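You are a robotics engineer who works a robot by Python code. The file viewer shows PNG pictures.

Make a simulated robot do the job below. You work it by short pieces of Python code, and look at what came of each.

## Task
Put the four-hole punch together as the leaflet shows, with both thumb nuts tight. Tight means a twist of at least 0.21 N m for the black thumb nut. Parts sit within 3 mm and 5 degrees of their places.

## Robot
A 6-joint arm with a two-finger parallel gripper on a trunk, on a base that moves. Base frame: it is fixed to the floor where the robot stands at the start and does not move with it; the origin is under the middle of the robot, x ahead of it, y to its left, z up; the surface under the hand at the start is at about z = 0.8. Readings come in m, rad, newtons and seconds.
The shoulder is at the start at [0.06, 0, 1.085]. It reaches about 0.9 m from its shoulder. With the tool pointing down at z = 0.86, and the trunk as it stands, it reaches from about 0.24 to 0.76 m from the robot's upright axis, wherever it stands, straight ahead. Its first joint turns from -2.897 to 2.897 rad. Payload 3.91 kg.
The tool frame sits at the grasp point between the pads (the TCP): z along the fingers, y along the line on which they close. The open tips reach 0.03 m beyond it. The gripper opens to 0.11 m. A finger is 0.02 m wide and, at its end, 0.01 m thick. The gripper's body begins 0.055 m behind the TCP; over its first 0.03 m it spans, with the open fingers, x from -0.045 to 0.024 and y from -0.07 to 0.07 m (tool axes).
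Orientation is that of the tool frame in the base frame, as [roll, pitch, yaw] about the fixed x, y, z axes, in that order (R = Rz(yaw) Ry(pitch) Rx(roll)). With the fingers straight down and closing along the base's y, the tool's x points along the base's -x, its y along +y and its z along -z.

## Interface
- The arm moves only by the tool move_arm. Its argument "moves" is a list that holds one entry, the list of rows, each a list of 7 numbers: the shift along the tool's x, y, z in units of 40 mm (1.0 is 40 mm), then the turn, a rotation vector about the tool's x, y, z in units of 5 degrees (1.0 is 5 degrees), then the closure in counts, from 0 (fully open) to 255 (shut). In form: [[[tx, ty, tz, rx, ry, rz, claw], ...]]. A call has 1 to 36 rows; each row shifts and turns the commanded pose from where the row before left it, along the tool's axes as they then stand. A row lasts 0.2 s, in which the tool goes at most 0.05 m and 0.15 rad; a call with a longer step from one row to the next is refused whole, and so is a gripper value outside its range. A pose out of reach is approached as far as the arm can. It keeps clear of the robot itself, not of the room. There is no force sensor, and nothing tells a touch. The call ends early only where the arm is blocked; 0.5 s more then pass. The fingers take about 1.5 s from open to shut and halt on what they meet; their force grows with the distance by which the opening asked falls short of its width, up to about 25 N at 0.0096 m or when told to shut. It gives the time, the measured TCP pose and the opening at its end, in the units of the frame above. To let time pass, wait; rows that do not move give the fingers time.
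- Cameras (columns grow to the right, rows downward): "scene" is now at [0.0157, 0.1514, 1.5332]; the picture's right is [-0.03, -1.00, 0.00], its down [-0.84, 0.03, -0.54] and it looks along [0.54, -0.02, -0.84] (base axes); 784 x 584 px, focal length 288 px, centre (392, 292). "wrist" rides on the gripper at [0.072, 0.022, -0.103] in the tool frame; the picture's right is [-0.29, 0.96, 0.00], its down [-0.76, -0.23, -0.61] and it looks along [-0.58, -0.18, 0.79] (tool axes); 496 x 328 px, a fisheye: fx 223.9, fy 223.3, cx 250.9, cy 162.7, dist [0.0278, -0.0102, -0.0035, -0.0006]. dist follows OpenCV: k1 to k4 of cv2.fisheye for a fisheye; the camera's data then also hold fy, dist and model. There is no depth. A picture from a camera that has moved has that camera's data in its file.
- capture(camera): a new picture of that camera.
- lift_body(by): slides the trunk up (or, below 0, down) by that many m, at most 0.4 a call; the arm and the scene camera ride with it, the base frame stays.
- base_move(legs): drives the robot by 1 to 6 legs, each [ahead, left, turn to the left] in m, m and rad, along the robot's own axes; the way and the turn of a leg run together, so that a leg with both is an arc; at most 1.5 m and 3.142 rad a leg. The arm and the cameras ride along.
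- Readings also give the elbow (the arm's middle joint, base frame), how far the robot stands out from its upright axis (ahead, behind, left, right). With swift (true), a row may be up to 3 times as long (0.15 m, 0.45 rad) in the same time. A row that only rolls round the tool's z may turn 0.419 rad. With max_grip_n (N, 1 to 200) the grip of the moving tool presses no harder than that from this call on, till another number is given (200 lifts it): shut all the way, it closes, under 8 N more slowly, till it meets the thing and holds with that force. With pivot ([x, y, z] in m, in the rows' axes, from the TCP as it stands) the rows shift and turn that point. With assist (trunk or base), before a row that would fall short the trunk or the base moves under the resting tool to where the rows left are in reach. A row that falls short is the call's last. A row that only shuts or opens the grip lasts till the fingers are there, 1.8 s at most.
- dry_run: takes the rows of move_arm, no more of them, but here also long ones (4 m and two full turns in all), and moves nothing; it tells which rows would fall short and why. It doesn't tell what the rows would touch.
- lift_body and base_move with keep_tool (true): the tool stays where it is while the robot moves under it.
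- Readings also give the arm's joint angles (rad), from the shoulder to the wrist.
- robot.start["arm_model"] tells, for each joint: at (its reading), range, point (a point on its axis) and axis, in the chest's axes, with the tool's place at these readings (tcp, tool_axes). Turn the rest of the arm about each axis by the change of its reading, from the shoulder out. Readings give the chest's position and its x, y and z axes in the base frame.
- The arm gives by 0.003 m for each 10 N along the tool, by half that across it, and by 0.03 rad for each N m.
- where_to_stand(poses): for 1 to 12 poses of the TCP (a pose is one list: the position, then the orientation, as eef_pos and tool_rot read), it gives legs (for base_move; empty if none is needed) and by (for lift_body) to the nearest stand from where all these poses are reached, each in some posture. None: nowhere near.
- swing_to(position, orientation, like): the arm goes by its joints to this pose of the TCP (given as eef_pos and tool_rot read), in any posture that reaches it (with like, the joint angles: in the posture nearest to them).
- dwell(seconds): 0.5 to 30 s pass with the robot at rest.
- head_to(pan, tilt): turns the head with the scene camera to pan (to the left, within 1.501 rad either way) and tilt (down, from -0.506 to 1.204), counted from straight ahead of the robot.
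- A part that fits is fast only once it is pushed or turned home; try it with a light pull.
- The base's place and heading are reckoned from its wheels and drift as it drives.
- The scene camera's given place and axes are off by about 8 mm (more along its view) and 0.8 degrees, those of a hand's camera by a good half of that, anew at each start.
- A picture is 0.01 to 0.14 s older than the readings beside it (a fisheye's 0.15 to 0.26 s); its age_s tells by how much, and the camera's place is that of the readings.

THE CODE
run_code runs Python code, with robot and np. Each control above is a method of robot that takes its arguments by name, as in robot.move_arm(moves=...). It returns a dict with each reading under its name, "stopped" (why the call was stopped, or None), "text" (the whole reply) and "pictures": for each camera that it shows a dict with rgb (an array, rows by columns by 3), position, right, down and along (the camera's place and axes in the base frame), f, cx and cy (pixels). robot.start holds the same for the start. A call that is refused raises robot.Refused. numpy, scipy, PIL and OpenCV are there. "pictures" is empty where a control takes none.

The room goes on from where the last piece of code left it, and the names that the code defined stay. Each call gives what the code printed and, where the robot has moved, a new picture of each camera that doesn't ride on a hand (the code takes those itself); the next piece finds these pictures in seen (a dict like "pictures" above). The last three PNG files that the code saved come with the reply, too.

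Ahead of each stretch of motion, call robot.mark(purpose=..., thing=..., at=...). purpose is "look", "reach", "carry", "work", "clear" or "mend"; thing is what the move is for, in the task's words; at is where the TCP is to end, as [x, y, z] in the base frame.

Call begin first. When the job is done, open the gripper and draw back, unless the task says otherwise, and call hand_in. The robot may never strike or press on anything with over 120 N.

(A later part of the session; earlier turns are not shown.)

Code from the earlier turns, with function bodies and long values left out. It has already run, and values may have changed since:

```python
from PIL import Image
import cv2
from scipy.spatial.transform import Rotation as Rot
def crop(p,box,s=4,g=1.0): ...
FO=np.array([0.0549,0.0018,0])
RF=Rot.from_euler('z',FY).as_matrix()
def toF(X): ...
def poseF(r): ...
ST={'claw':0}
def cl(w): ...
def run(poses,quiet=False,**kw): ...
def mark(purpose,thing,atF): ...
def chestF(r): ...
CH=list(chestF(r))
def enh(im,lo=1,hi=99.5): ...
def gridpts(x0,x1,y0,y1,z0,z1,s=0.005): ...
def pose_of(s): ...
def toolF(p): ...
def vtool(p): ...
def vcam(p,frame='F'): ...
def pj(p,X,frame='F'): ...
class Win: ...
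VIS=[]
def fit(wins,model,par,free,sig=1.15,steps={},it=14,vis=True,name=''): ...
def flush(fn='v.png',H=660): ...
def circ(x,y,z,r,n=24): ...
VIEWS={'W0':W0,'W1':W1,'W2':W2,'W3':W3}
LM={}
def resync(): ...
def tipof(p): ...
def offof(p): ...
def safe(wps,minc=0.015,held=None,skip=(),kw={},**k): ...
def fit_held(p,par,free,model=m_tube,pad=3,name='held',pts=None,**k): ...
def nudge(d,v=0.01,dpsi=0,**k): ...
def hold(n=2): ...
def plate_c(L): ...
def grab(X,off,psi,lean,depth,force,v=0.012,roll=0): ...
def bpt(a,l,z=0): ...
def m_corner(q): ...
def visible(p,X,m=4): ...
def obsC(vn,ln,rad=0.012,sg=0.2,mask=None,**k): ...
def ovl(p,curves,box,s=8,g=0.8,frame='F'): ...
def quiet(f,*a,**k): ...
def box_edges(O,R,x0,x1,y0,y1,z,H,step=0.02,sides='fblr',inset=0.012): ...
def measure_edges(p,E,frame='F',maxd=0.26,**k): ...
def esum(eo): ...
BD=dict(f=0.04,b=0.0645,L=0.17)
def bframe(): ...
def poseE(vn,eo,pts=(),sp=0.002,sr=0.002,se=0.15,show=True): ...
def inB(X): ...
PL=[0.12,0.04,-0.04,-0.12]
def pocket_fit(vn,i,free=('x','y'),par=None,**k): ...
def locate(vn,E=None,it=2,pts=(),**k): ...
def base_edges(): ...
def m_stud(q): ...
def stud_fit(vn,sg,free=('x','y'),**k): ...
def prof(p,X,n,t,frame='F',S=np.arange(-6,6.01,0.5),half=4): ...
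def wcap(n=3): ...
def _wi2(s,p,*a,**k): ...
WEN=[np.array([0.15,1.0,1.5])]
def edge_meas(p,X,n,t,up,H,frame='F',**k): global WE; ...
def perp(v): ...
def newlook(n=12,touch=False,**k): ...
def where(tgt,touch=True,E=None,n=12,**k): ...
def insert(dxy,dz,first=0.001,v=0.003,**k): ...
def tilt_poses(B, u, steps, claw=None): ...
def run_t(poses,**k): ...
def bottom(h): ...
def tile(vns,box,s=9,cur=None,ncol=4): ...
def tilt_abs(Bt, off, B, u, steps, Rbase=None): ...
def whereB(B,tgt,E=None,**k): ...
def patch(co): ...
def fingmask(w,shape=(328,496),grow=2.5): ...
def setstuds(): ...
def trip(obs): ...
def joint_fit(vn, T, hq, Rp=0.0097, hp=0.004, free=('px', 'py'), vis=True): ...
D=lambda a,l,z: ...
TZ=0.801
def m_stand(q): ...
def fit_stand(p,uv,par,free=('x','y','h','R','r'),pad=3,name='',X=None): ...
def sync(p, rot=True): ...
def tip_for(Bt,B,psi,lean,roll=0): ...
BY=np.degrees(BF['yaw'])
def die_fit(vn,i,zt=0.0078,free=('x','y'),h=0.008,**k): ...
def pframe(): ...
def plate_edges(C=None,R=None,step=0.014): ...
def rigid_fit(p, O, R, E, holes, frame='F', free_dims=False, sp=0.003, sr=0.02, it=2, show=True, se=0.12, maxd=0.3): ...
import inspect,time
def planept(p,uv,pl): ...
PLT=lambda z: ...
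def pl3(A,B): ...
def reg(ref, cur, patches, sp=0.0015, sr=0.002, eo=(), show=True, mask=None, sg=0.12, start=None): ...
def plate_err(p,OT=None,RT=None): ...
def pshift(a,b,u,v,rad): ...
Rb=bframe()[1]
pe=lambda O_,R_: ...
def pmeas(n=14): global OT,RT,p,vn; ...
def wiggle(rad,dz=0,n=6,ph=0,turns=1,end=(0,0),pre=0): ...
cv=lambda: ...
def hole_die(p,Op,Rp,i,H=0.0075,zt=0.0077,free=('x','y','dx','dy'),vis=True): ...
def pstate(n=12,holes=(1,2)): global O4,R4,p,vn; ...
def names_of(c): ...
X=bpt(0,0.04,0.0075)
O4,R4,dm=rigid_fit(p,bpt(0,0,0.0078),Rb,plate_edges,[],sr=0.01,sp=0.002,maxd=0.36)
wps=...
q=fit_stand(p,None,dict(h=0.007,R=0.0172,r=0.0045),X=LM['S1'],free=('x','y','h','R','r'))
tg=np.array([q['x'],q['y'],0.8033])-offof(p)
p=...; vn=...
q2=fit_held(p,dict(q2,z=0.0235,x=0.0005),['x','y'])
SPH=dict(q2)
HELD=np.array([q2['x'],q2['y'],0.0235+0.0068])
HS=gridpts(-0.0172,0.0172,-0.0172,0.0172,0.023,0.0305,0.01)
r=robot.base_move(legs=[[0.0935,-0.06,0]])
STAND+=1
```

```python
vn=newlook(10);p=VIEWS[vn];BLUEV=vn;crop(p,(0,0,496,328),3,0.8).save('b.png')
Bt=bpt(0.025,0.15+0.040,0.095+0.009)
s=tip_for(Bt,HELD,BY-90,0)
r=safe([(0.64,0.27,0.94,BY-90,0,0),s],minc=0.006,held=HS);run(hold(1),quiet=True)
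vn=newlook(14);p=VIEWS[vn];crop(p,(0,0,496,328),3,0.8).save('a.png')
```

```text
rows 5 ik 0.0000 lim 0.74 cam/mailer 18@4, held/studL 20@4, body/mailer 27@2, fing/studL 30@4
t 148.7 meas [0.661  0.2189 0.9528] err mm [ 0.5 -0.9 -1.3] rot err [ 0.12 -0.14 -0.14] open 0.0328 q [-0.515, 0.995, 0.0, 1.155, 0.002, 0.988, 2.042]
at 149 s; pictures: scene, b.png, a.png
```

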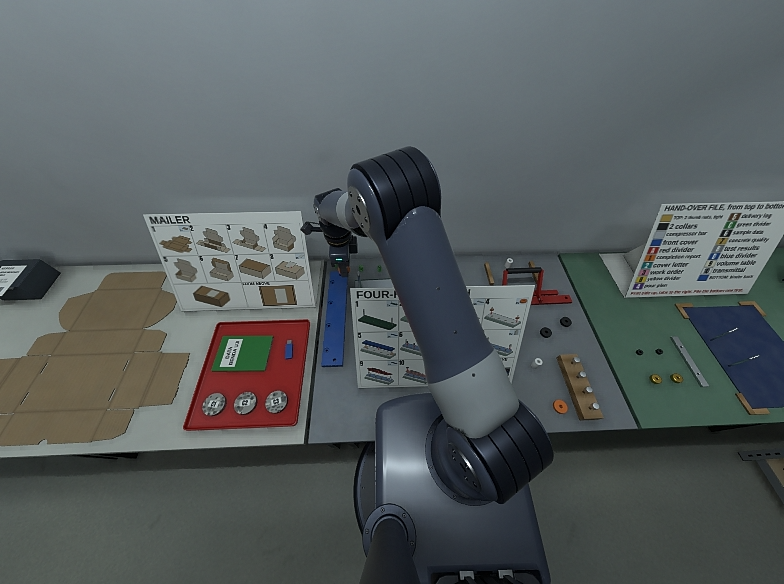

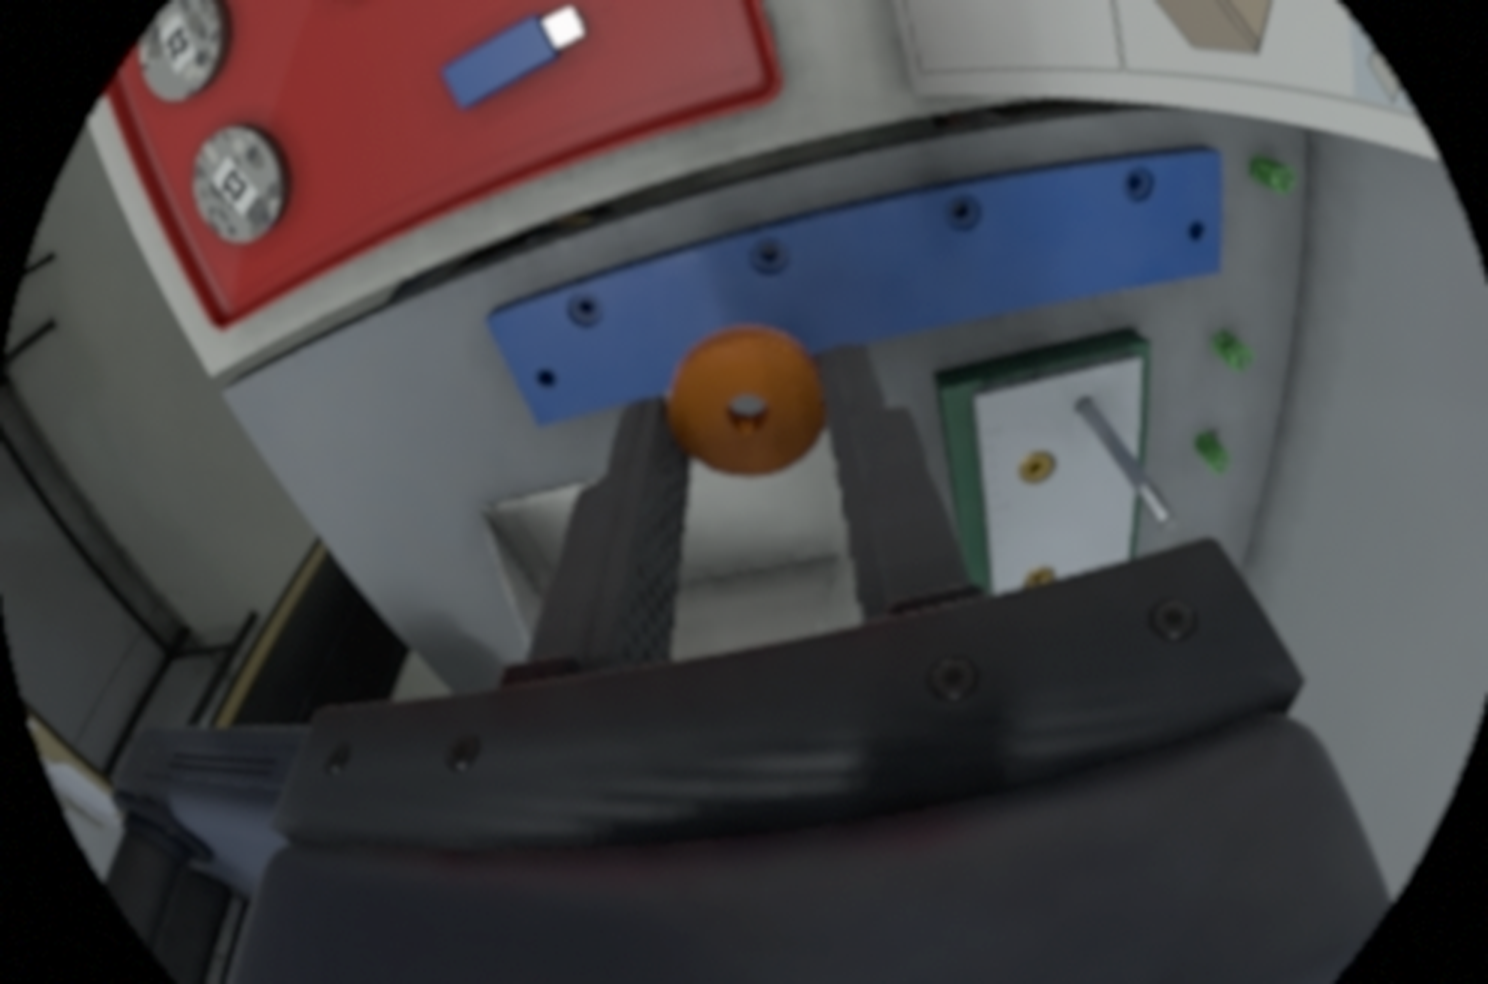

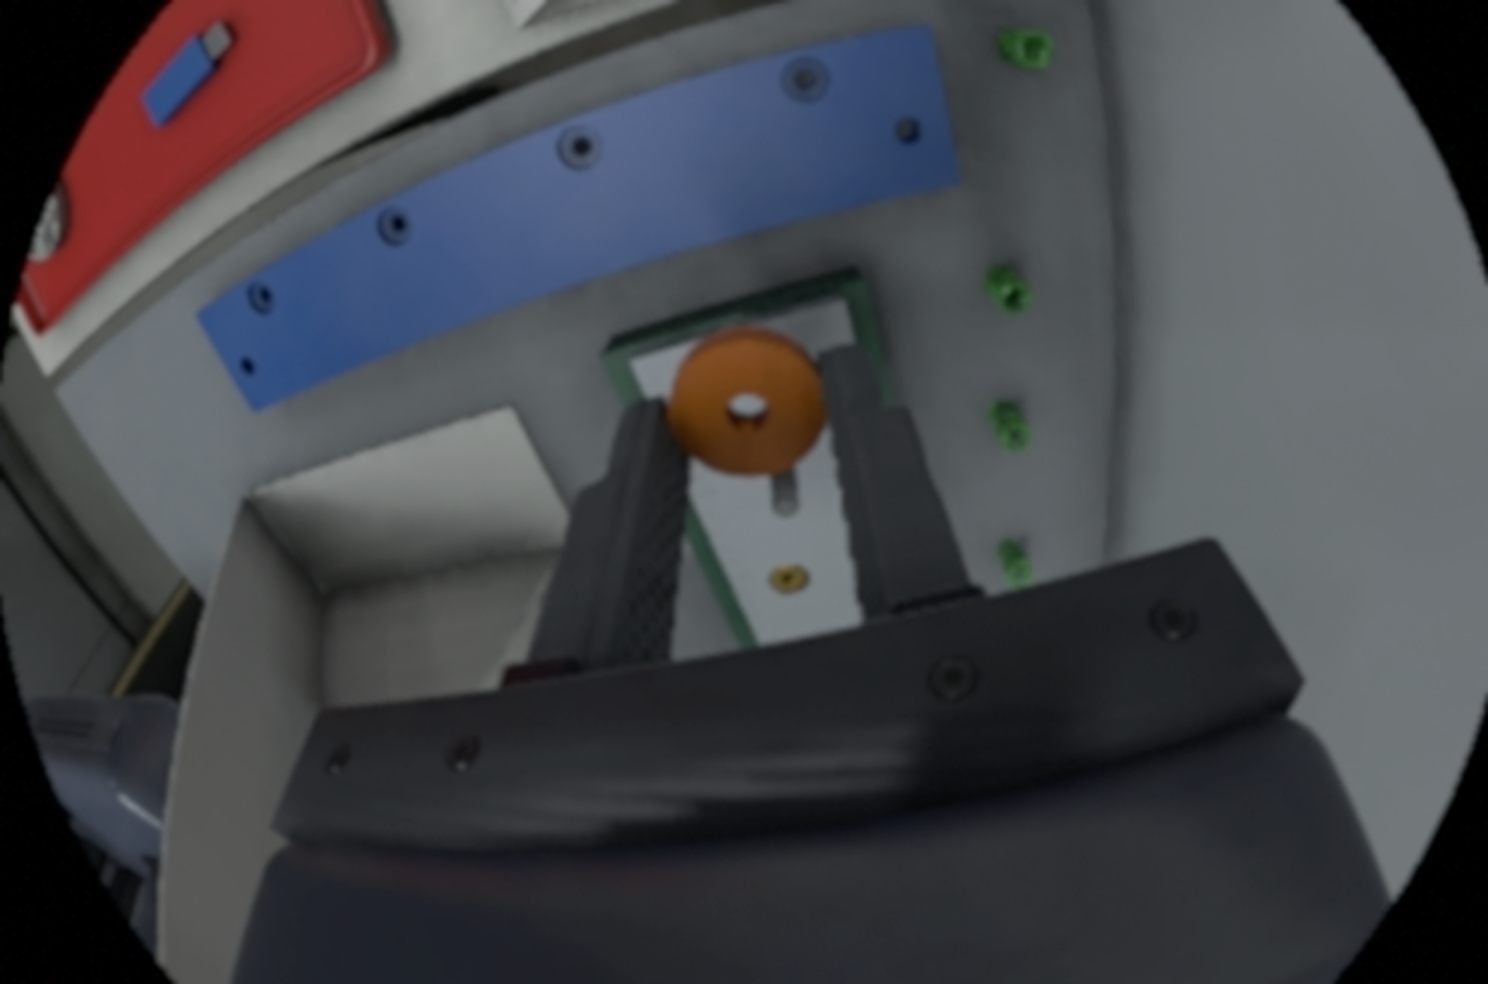

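```python
from scipy.ndimage import distance_transform_edt as edt
def addmask(p,ptsT=None,ptsF=(),grow=6):
    m=np.zeros((328,496),np.uint8)
    for X,fr in ([(ptsT,'T')] if ptsT is not None else [])+[(x,'F') for x in ptsF]:
        cv2.fillConvexPoly(m,cv2.convexHull(np.round(pj(p,X,fr)*16).astype(np.int32)),1,shift=4)
    p['fm']=fingmask(p['w'],grow=6)&((edt(m==0)>grow) if m.any() else True)
def cyl(x,y,z0,z1,R): return np.vstack([circ(x,y,z0,R),circ(x,y,z1,R)])
def studpts(sg): X=bpt(0.025,0.15*sg);return cyl(X[0],X[1],X[2],X[2]+0.095,0.004)
SPT=cyl(SPH['x'],SPH['y'],0.0235,0.0305,0.0172)
def edges_w(p,E,w,**k):
    WEN[0]=np.array(w);return measure_edges(p,E,**k)
CW=[0.15,1.0,1.5];GW=[1,.5,.5]
def showE(p,eo,box=(0,0,496,328),s=3,extra=()):
    im=np.array(enh(crop(p,box,s,0.8)))
    for e in eo:
        u=(e['u']-np.array(box[:2])+0.5)*s-0.5;cv2.circle(im,(int(u[0]),int(u[1])),2,(255,0,255),-1)
    for X in extra:
        for u in (pj(p,np.atleast_2d(X))-np.array(box[:2])+0.5)*s-0.5: cv2.circle(im,(int(round(u[0])),int(round(u[1]))),1,(0,255,255),-1)
    return Image.fromarray(im)
addmask(p,SPT,[studpts(1)])
C,Rb,_=bframe();PO=bpt(0.0004,0,0.0078)
rect=lambda O,R,x0,x1,y0,y1:np.array([O+R@[x,y,0] for x in (x0,x1) for y in np.arange(y0,y1,0.004)]+[O+R@[x,y,0] for y in (y0,y1) for x in np.arange(x0,x1,0.004)])
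showE(p,[],(170,60,370,230),7,[rect(C,Rb,-0.04,0.0648,-0.17,0.17),rect(PO,Rb,-0.0271,0.055,-0.1695,0.1695),circ(*bpt(0.025,0.15,0.095),0.004),circ(*bpt(0,0.04,0.0078),0.009)]).save('a.png')
```

```text
at 149 s; pictures: a.png
```

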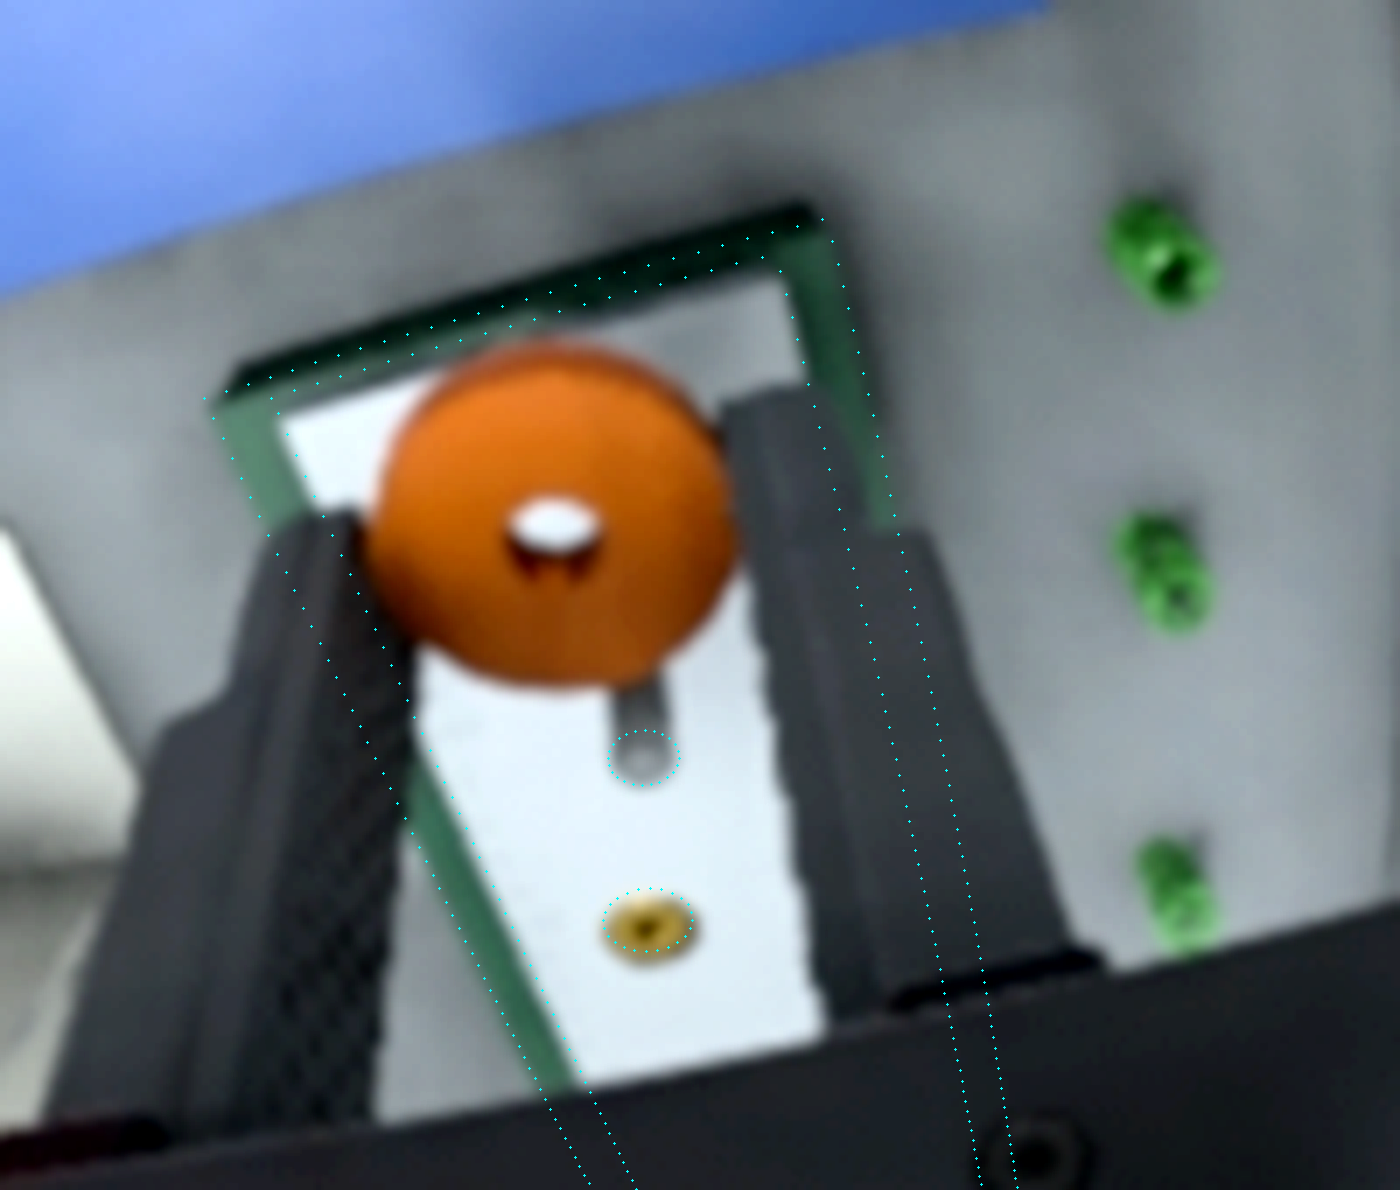

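```python
PH_=0.0078
ASM=dict(plate=True,spL=False,spR=False,bar=None)
def world(X=None,rad=0.05):
    C,Rb,_=bframe();S=[(('b',-BD['f'],BD['b'],-BD['L'],BD['L'],-0.018,0),[],C,Rb)]
    L=inB(X) if X is not None else None
    near=lambda a,l:L is None or np.hypot(L[0]-a,L[1]-l)<rad
    hs=[('c',0,l,-1,1,0.0098) for l in PL if near(0,l)]
    S.append((('b',-0.0271+0.0004,0.055+0.0004,-0.1695,0.1695,0,PH_),hs,C,Rb))
    for l in PL:
        if near(0,l): S.append((('c',0,l,0,PH_,0.009),[('c',0,l,-1,1,0.003)],C,Rb))
    for sg,k in ((1,'spL'),(-1,'spR')):
        if L is None or abs(L[1]-0.15*sg)<0.13:
            S.append((('c',0.025,0.15*sg,0,0.095,0.004),[],C,Rb))
            if ASM[k]: S.append((('c',0.025,0.15*sg,PH_,PH_+0.007,0.0172),[],C,Rb))
    return S
class WinM(Win):
    pass
def lwin(p,pts,pad=3):
    w=Win(p,pts,pad=pad)
    if 'hm' in p:
        P_=np.pad(p['hm'],200);b=np.array(w.box)+200;w.m=w.m&P_[b[1]:b[3],b[0]:b[2]]
    return w
def heldmask(p,ptsT,grow=3):
    m=np.zeros((328,496),np.uint8);cv2.fillConvexPoly(m,cv2.convexHull(np.round(pj(p,ptsT,'T')*16).astype(np.int32)),1,shift=4);p['hm']=edt(m==0)>grow
def localfit(p,X,rad,S=None,dz=0,vis=True,sg=0.15):
    S=world(X) if S is None else S
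    pts=np.vstack([circ(*X,rad),circ(X[0],X[1],X[2]-dz,rad)])
    q=quiet(fit,[lwin(p,pts)],lambda q:[(a,b,O+[q['x'],q['y'],0],R) for a,b,O,R in S],dict(x=0,y=0),['x','y'],vis=vis)
    d=np.array([q['x'],q['y'],0]);return (X,pj(p,X+d),sg),d,q['rms']
heldmask(p,SPT);VIS.clear()
for it in range(2):
    F_=[localfit(p,bpt(-0.033,0.166,0.002),0.013,dz=0.012,vis=it),localfit(p,bpt(0.059,0.166,0.002),0.013,dz=0.012,vis=it),localfit(p,bpt(0,0.04,PH_),0.011,vis=it,sg=0.3)]
    print([((d*1000).round(2)[:2].tolist(),round(r_,1)) for _,d,r_ in F_])
    eo=edges_w(p,[e for e in base_edges() if e[0] in 'fb'],CW,maxd=0.35)
    poseE(vn,eo,[f[0] for f in F_],sp=0.003)
Y=stud_fit(vn,1,free=('x','y','R'));flush(H=600)
```

```text
[([-0.29, -3.74], np.float64(1.8)), ([-0.08, -3.42], np.float64(1.2)), ([-0.45, -2.51], np.float64(1.6))]
W70 corr [ 0.02  3.38 -0.35] +- [0.3  0.31 0.39] [-0.01 -0.04  0.05] edges {'b': (2, 0.03), 'f': (3, 0.07)} pts [[-0.06, -0.19], [-0.0, 0.09], [0.29, 0.54]] tip-cmd [ 1.66  1.32 -1.54]
[([-0.05, -0.38], np.float64(1.7)), ([0.01, -0.04], np.float64(1.2)), ([-0.09, 0.73], np.float64(1.6))]
W70 corr [ 0.04  3.5  -0.37] +- [0.3  0.32 0.42] [-0.   -0.04  0.03] edges {'b': (1, 0.05), 'f': (4, 0.11)} pts [[-0.04, -0.18], [0.0, 0.08], [0.21, 0.41]] tip-cmd [ 1.68  1.45 -1.57]
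W70 stud top [-0.53 -0.06  0.  ] R 2.55 rms 1.88
at 149 s; pictures: v.png
```

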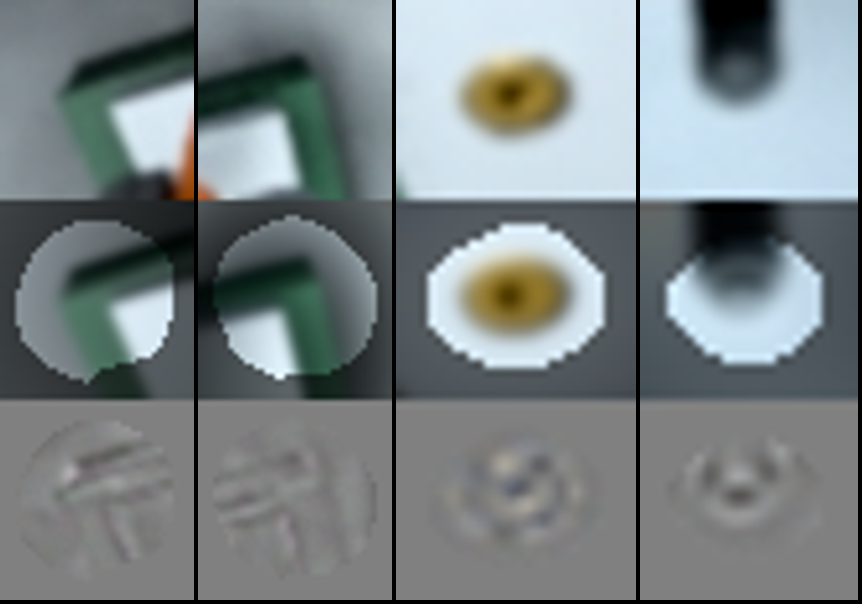

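```python
v=VIEWS[BLUEV];heldmask(v,SPT);addmask(v,SPT,[studpts(1)])
for it in range(2):
    F_=[localfit(v,bpt(-0.033,0.166,0.002),0.013,dz=0.012,vis=0),localfit(v,bpt(0.059,0.166,0.002),0.013,dz=0.012,vis=0),localfit(v,bpt(0,0.12,PH_),0.011,vis=0,sg=0.3)]
    eo=edges_w(v,[e for e in base_edges() if e[0] in 'fb'],CW,maxd=0.35);poseE(BLUEV,eo,[f[0] for f in F_],sp=0.003,show=it)
ims=[];lab=[]
for k,v in VIEWS.items():
    if k[0]!='W' or 'tool' not in v: continue
    for sg in (1,-1):
        X=bpt(0.025,0.15*sg,0.095);u=pj(v,X);m=fingmask(v['w']);o,Rc=vcam(v)
        if 16<u[0]<480 and 10<u[1]<312 and m[int(u[1]),int(u[0])] and ((X-o)@Rc)[2]>0 and np.linalg.norm(X-o)<0.3 and k not in ['W%d'%i for i in list(range(18,31))+list(range(48,64))+[10,11,12,13,41]]:
            b=tuple(int(t) for t in np.r_[u.round()-16,u.round()+16]);ims.append(np.asarray(ovl(v,[circ(*X,0.004),circ(X[0],X[1],X[2]-0.02,0.004)],b,9,0.8)));lab.append((k,sg,inB(o).round(3).tolist()))
print(lab)
while len(ims)%5: ims.append(ims[0]*0)
Image.fromarray(np.vstack([np.hstack(ims[i:i+5]) for i in range(0,len(ims),5)])).save('a.png')
```

```text
W69 corr [0.01 2.78 0.21] +- [0.46 0.67 0.89] [-0.    0.02  0.05] edges {} pts [[-0.03, 0.03], [-0.03, -0.06], [0.27, 0.1]] tip-cmd [0.   2.78 0.21]
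[('W8', 1, [-0.064, 0.076, 0.172]), ('W14', 1, [-0.064, 0.077, 0.176]), ('W17', -1, [-0.018, -0.167, 0.212]), ('W31', -1, [-0.017, -0.166, 0.143]), ('W39', 1, [0.041, 0.159, 0.215]), ('W40', 1, [0.023, 0.167, 0.151]), ('W42', 1, [0.026, 0.166, 0.145]), ('W69', 1, [-0.08, 0.331, 0.257]), ('W70', 1, [0.048, 0.262, 0.232])]
at 149 s; pictures: a.png
```

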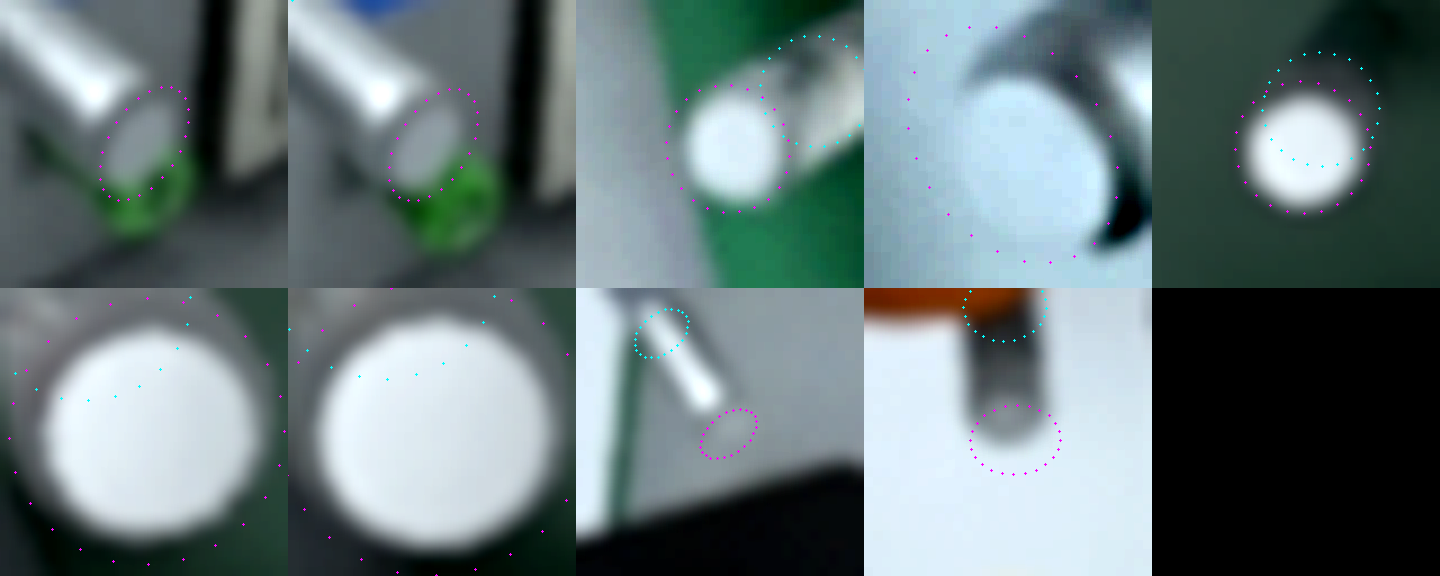

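```python
def feats():
    F_=[(bpt(a,l,0.002),0.013,0.012,0.15) for a in (-0.033,0.059) for l in (0.166,-0.166)]
    if not ASM['bar']: F_+=[(bpt(0,l,PH_),0.011,0,0.35) for l in PL]
    return F_
def visfrac(p,X,rad):
    u=pj(p,circ(*X,rad)*0.999+X*0.001);u=np.vstack([u,pj(p,circ(*X,rad*0.5))]).round().astype(int);o,Rc=vcam(p)
    if ((X-o)@Rc)[2]<=0: return 0
    ins=(u[:,0]>2)&(u[:,0]<493)&(u[:,1]>2)&(u[:,1]<325);m=p['vm'];return (m[np.clip(u[:,1],0,327),np.clip(u[:,0],0,495)]&ins).mean()
def loc2(vn,heldpts=None,V0=None,maxd=0.32,extra=(),show=True,E=None,it=2):
    p=VIEWS[vn]
    if V0 is not None: P,Q=toolF(p);p['tool']=(P+V0[:3],Q)
    if heldpts is not None: heldmask(p,heldpts)
    addmask(p,heldpts,[studpts(1),studpts(-1)]);p['vm']=fingmask(p['w'])&p.get('hm',True)
    for i in range(it):
        F_=[localfit(p,X,rad,dz=dz,vis=False,sg=sg) for X,rad,dz,sg in feats() if np.linalg.norm(X-vcam(p)[0])<maxd and visfrac(p,X,rad)>0.7]
        eo=edges_w(p,[e for e in base_edges() if e[0] in 'fb'],CW,maxd=maxd,rng=0.003 if i==0 else 0.002)
        if E: eo+=E(p)
        poseE(vn,eo,[f[0] for f in F_]+list(extra),sp=0.0025,show=show and i==it-1)
    return p['V']
def held_err(p,B,tgt):
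    P,Q=vtool(p);d=inB(P+Q@B)-tgt;print('held-target',(d*1000).round(2));return d
p=VIEWS[vn];STUDL=np.array([0.0247,0.15,0.095])
e=held_err(p,HELD,STUDL);V0=p['V']
r=nudge(Rb@(np.array([0,0,0.003])-e),v=0.012,quiet=True);run(hold(1),quiet=True)
vn=newlook(12);p=VIEWS[vn];V0=loc2(vn,SPT,V0);e=held_err(p,HELD,STUDL)
showE(p,p['eo'],(170,20,370,230),6,[circ(*bpt(0.025,0.15,z),0.004) for z in (0.095,0.05,0.03,0.0078)]).save('a.png')
```

```text
held-target [ 2.04 41.37  7.43]
W71 corr [ 0.68  2.26 -1.07] +- [0.27 0.29 0.27] [-0.04 -0.    0.07] edges {'b': (5, 0.05), 'f': (4, 0.09)} pts [[-0.06, 0.05], [-0.02, -0.09], [0.26, 1.04]] tip-cmd [1.88 1.72 0.66]
held-target [0.22 0.26 5.23]
at 151 s; pictures: scene, a.png
```

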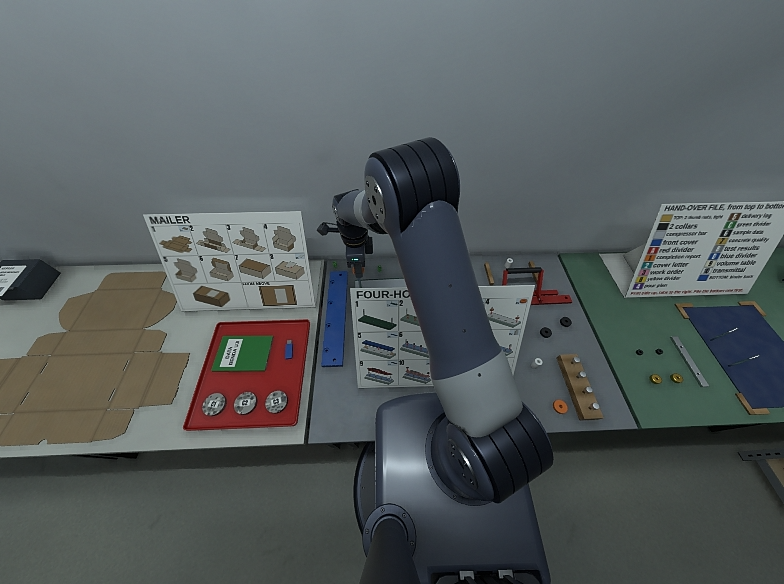

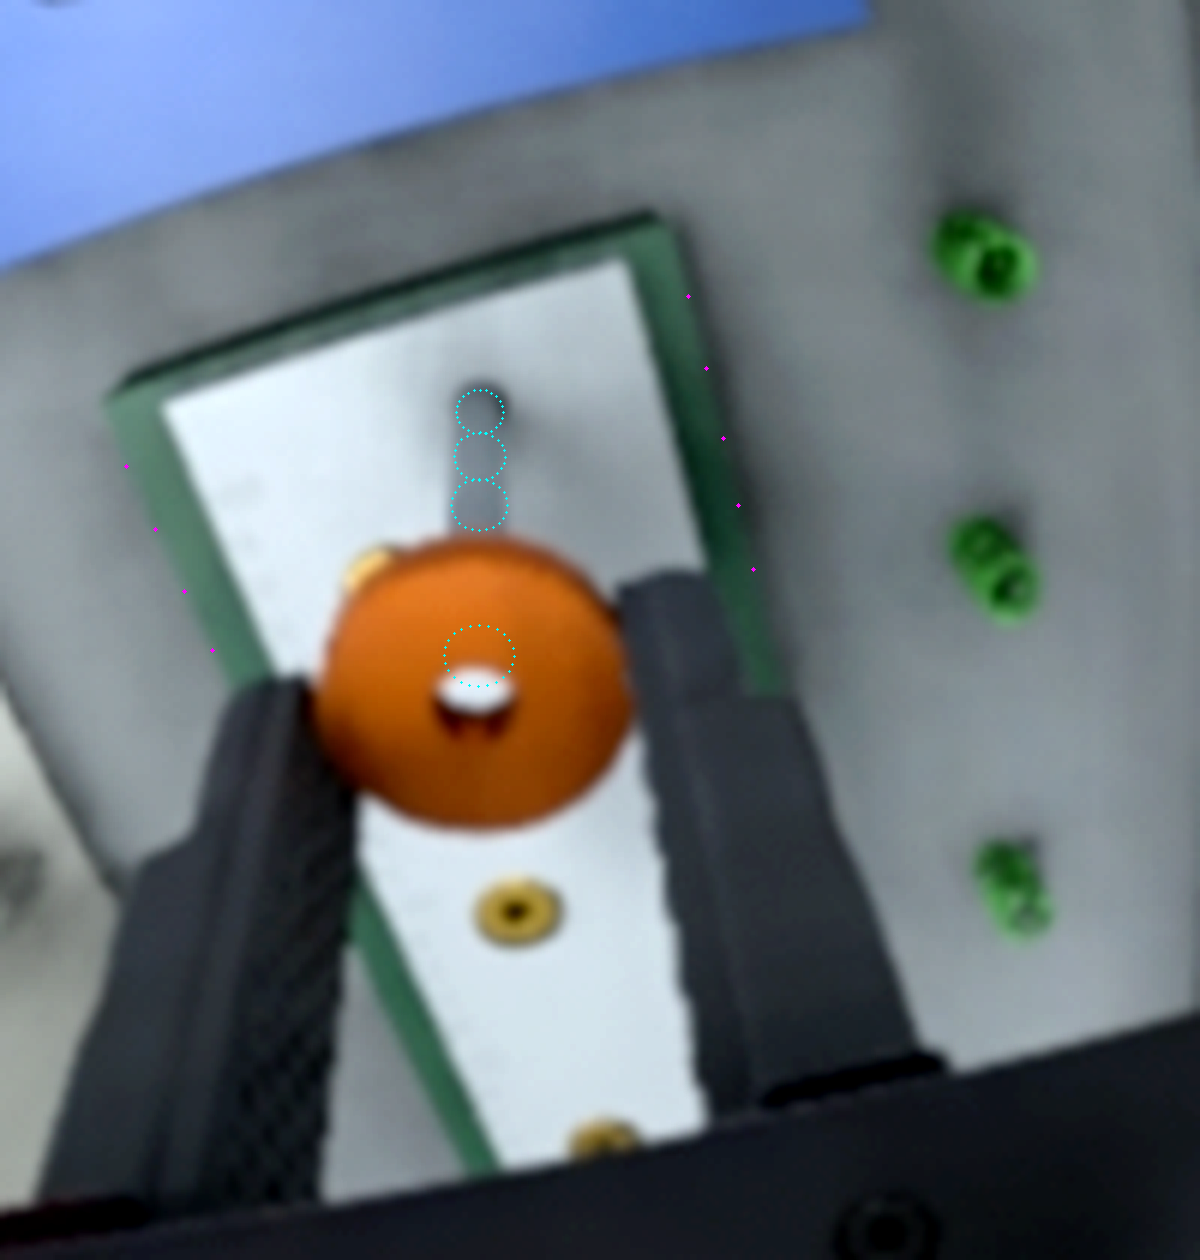

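```python
r=insert((Rb@[-e[0],-e[1]*0.3,0])[:2],e[2]+0.004,first=0.003,v=0.003)
def sp_look(tgt,n=10,fitH=True):
    global vn,p,V0,e
    vn=newlook(n);p=VIEWS[vn];V0=loc2(vn,SPT,V0);e=held_err(p,HELD,tgt)
    showE(p,p['eo'],(200,70,300,180),10,[circ(*bpt(tgt[0],tgt[1],0.095),0.0032)]).save('a.png')
sp_look(STUDL)
```

```text
W72 corr [ 0.96  2.53 -0.3 ] +- [0.26 0.28 0.26] [-0.04  0.01  0.03] edges {'b': (5, 0.08), 'f': (3, 0.06)} pts [[0.0, 0.06], [-0.01, -0.13], [0.05, 0.93]] tip-cmd [1.28 2.21 1.95]
held-target [-0.58  0.7  -2.71]
at 152 s; pictures: scene, a.png
```

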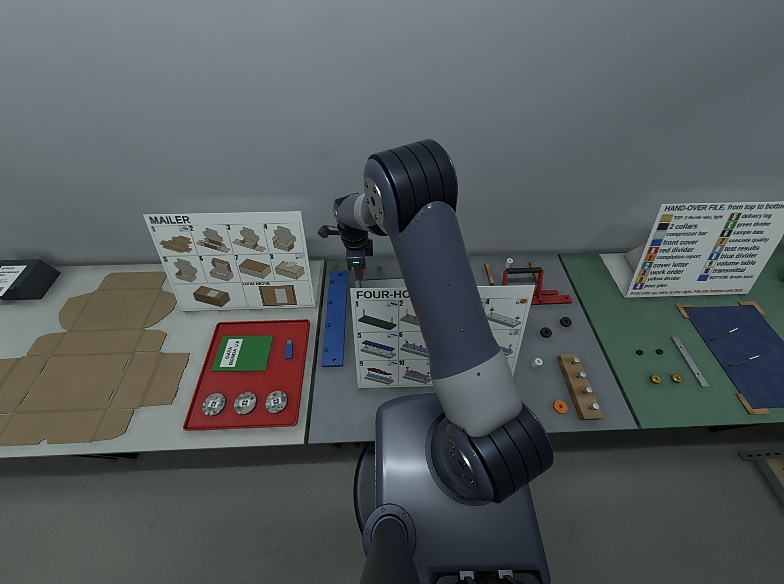

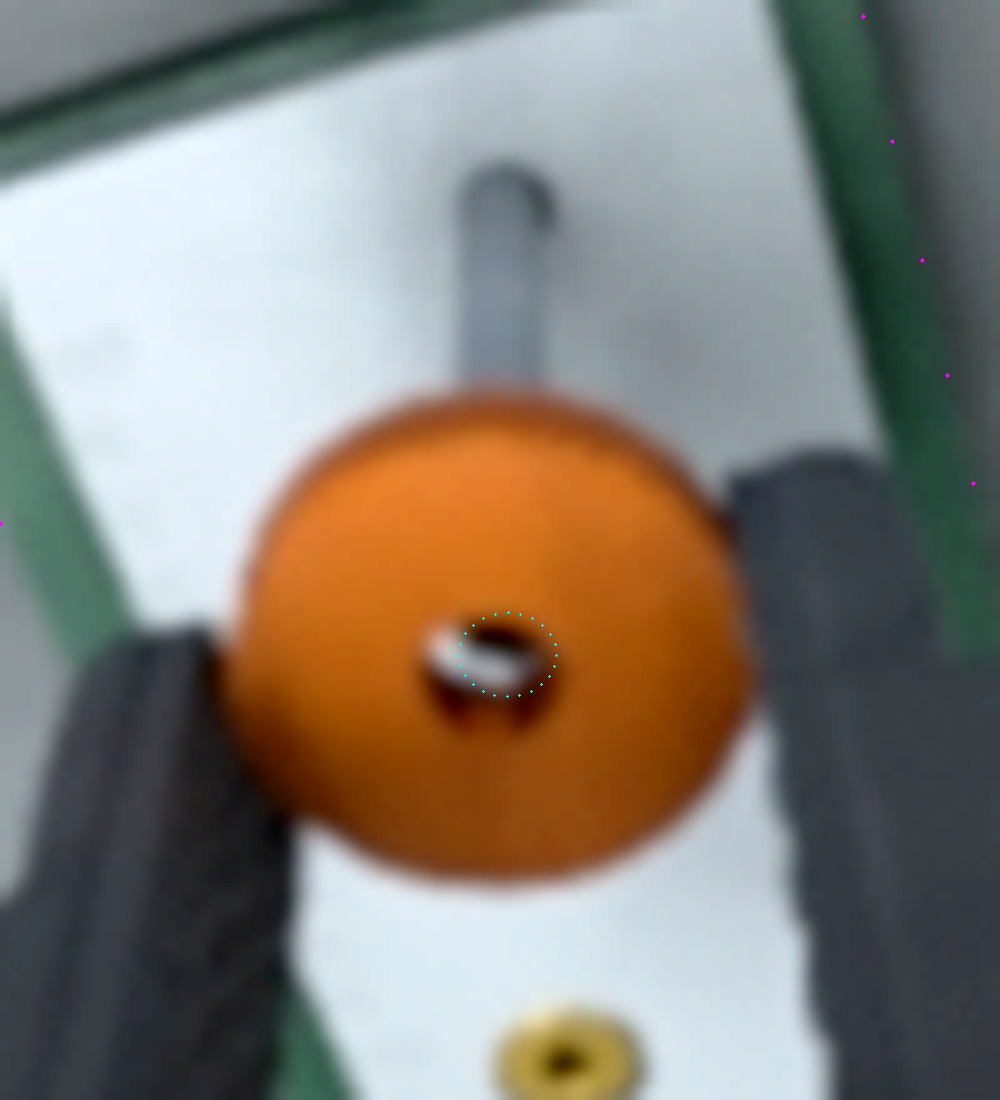

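```python
r=insert((Rb@[-e[0],-e[1]*0.8,0])[:2],0.005,first=0.0005,v=0.003)
sp_look(STUDL)
if e[2]<-0.006:
    r=insert((Rb@[-e[0]*0.8,-e[1]*0.6,0])[:2],0.0185+e[2],first=0.002,v=0.005);sp_look(STUDL)
```

```text
W73 corr [ 2.69  4.08 -0.21] +- [0.25 0.24 0.24] [-0.03 -0.    0.05] edges {'b': (5, 0.04), 'f': (4, 0.04)} pts [[-0.04, 0.02], [0.0, -0.08], [0.35, 0.97]] tip-cmd [ 1.09  2.77 -0.01]
held-target [-0.17  0.7  -9.67]
W74 corr [1.6  3.44 2.12] +- [0.23 0.22 0.23] [ 0.  -0.   0.1] edges {'b': (4, 0.06), 'f': (5, 0.06)} pts [[-0.05, -0.0], [0.08, -0.06], [0.23, 1.04]] tip-cmd [0.78 3.31 0.29]
held-target [ -0.32   0.83 -18.2 ]
at 154 s; pictures: scene, a.png
```

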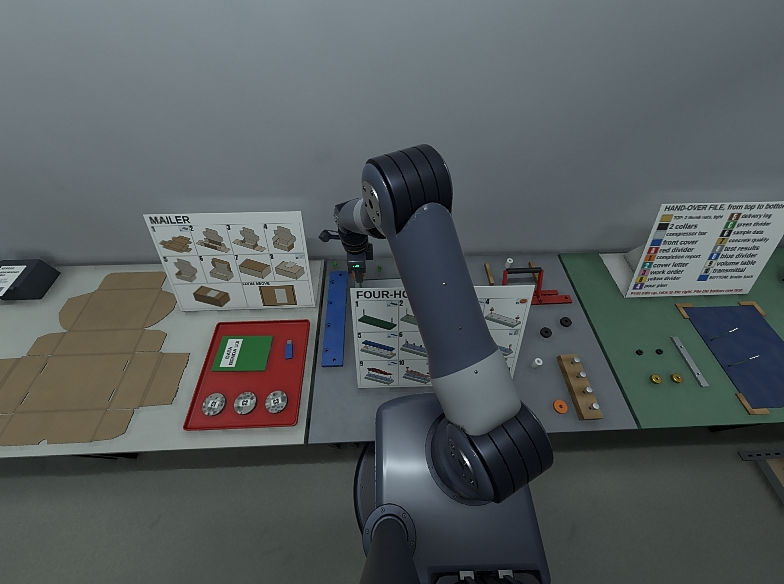

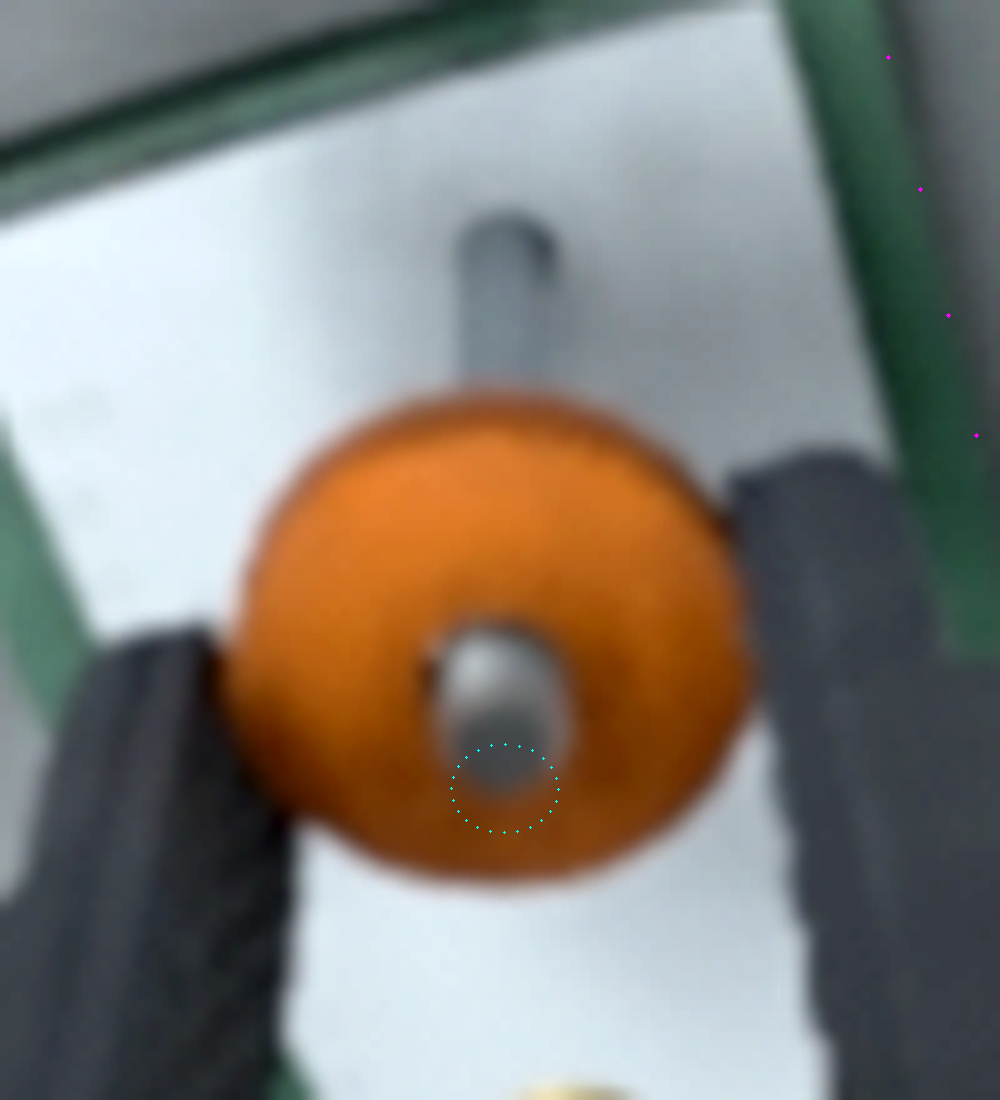

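```python
TD=np.diag([-1,1,-1.])
def stud_in_held(p,hp,depth,free=('sx','sy','top'),rs=0.004,vis=True,pad=4):
    # depth: how far the stud's top stands above the part's top face
    O_=np.array([hp['x'],hp['y'],hp['z']])
    def mod(q):
        c=np.array([q['sx'],q['sy'],0])
        return [(('c',0,0,-hp['h'],0,hp['R']),[('c',0,0,-1,1,q['r'])],O_,TD),(('c',0,0,-0.09,q['top']-0.003,q['rs']),[],O_+c,TD),(('c',0,0,q['top']-0.004,q['top'],0.0032),[],O_+c,TD)]
    pts=cyl(O_[0],O_[1],O_[2]-max(depth,0)-0.001,O_[2]+0.001,0.005)
    best=None
    for sx in (-0.0006,0.0006):
        q=quiet(fit,[Win(p,pts,frame='T',pad=pad)],mod,dict(sx=sx,sy=0,top=depth,r=hp['r'],rs=rs),list(free),vis=False)
        if best is None or q['rms']<best['rms']: best=q
    q=quiet(fit,[Win(p,pts,frame='T',pad=pad)],mod,best,list(free),vis=vis)
    d=Rb.T@vtool(p)[1]@[-q['sx'],-q['sy'],0];print('part-stud (a,l)',(d[:2]*1000).round(2),{k:round(float(q[k])*1000,2) for k in free[2:]},'expected top %.1f'%(depth*1000),'rms %.2f'%q['rms']);return d,q
VIS.clear()
qh=fit_held(p,dict(SPH),['x','y']);VIS.clear()
stud_in_held(p,qh,-e[2]-0.0068);stud_in_held(p,qh,-e[2]-0.0068,free=('sx','sy','top','r','rs'));stud_in_held(VIEWS['W73'],qh,0.0029);flush(H=700)
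for k in ('W72','W73','W74'): print(k,pshift(VIEWS['W71'],VIEWS[k],249,111,6),pshift(VIEWS['W71'],VIEWS[k],250,158,6))
```

```text
held x=0.00078 y=-0.00050 rms 4.45
part-stud (a,l) [-0.69 -0.04] {'top': 9.92} expected top 11.4 rms 2.64
part-stud (a,l) [-0.36  0.61] {'top': 10.22, 'r': 3.6, 'rs': 4.05} expected top 11.4 rms 2.34
part-stud (a,l) [-0.61 -1.05] {'top': 3.17} expected top 2.9 rms 1.23
W72 (array([ 0.33, -0.07]), 0.11) (array([0.1 , 0.01]), 0.03)
W73 (array([ 0.36, -0.06]), 0.12) (array([0.2, 0. ]), 0.04)
W74 (array([ 0.28, -0.11]), 0.15) (array([ 0.15, -0.06]), 0.06)
at 154 s; pictures: v.png
```

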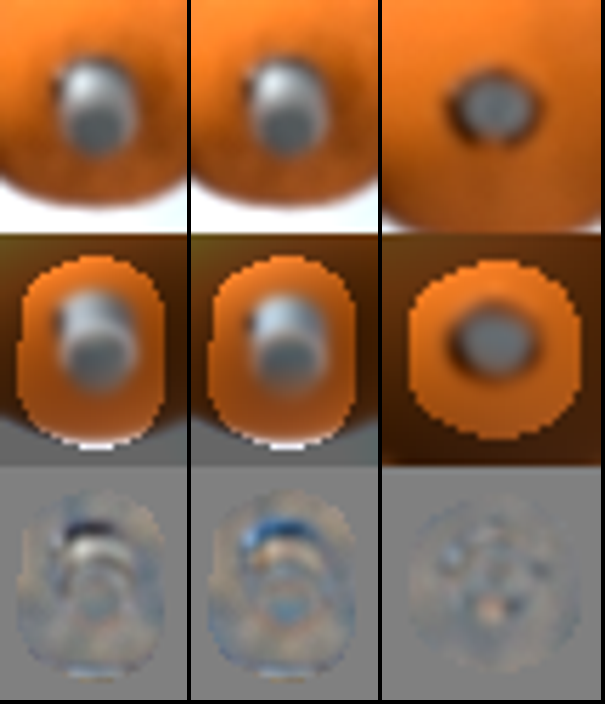

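```python
STUDL=np.array([0.0250,0.1514,0.095])
r=insert((Rb@[0.0006,0.0012,0])[:2],0.0052,first=0.0007,v=0.002)
sp_look(STUDL);VIS.clear();stud_in_held(p,qh,-e[2]-0.0068);print(pshift(VIEWS['W74'],p,249,111,6),pshift(VIEWS['W74'],p,236,154,5));flush(H=500)
```

```text
W75 corr [ 0.59  3.65 -1.72] +- [0.23 0.23 0.22] [-0.03  0.01  0.09] edges {'b': (4, 0.05), 'f': (6, 0.06)} pts [[-0.0, 0.04], [0.06, -0.14], [0.26, 0.87]] tip-cmd [1.49 2.71 3.27]
held-target [  0.66   0.   -20.43]
part-stud (a,l) [ 0.34 -0.02] {'top': 10.86} expected top 13.6 rms 2.74
(array([-0.58,  0.09]), 0.15) (array([0.26, 0.1 ]), 0.15)
at 155 s; pictures: scene, a.png, v.png
```

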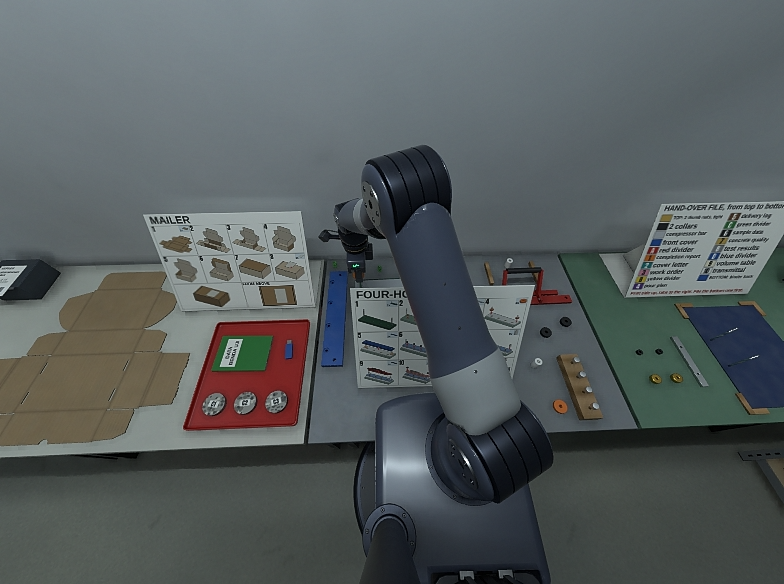

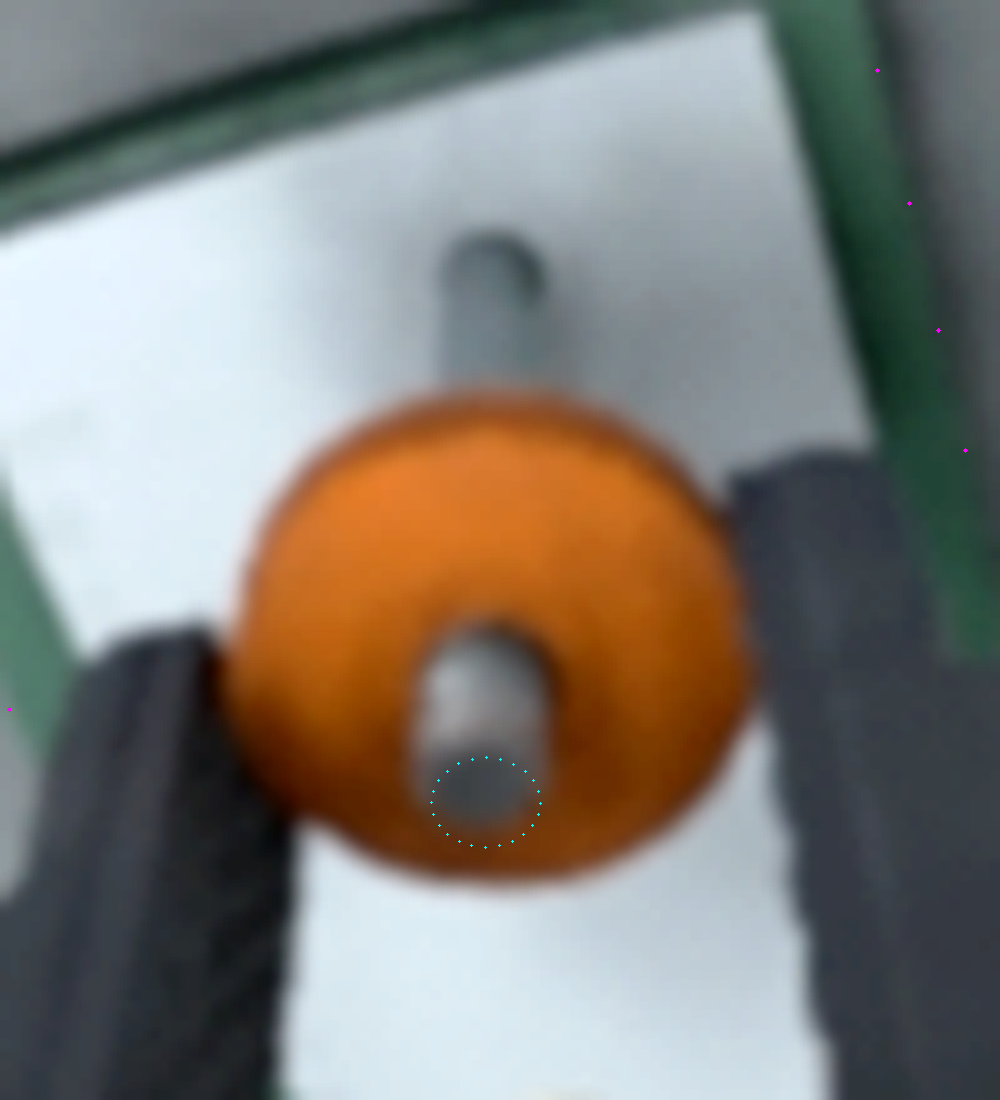

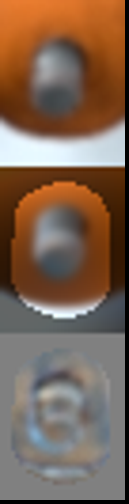

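```python
def wiggle(rad,dz=0,n=6,ph=0,turns=1,shift=(0,0,0),pre=0):
    s=ST['s'].copy();s[:3]+=shift;out=[]
    for i in range(int(n*turns)):
        th=ph+2*np.pi*i/n;t=s.copy();t[:3]+=[rad*np.cos(th),rad*np.sin(th),-pre*(i+1)/(n*turns)];out.append((*pose_of(t),ST['claw']))
    s[2]-=pre;out.append((*pose_of(s),ST['claw']))
    if dz: s[2]-=dz;out.append((*pose_of(s),ST['claw']))
    r=run(out+out[-1:],quiet=True);ST['s']=s;return r
r=wiggle(0.001,dz=0.0025,ph=np.pi,shift=(-0.0005,0.0002,0.0015))
sp_look(STUDL)
```

```text
W76 corr [1.14 3.52 0.62] +- [0.22 0.23 0.24] [-0.06  0.01  0.08] edges {'b': (4, 0.07), 'f': (4, 0.13)} pts [[0.01, 0.03], [0.01, -0.11], [0.24, 1.01]] tip-cmd [0.87 2.13 0.63]
held-target [ -0.47  -0.33 -24.06]
at 157 s; pictures: scene, a.png
```

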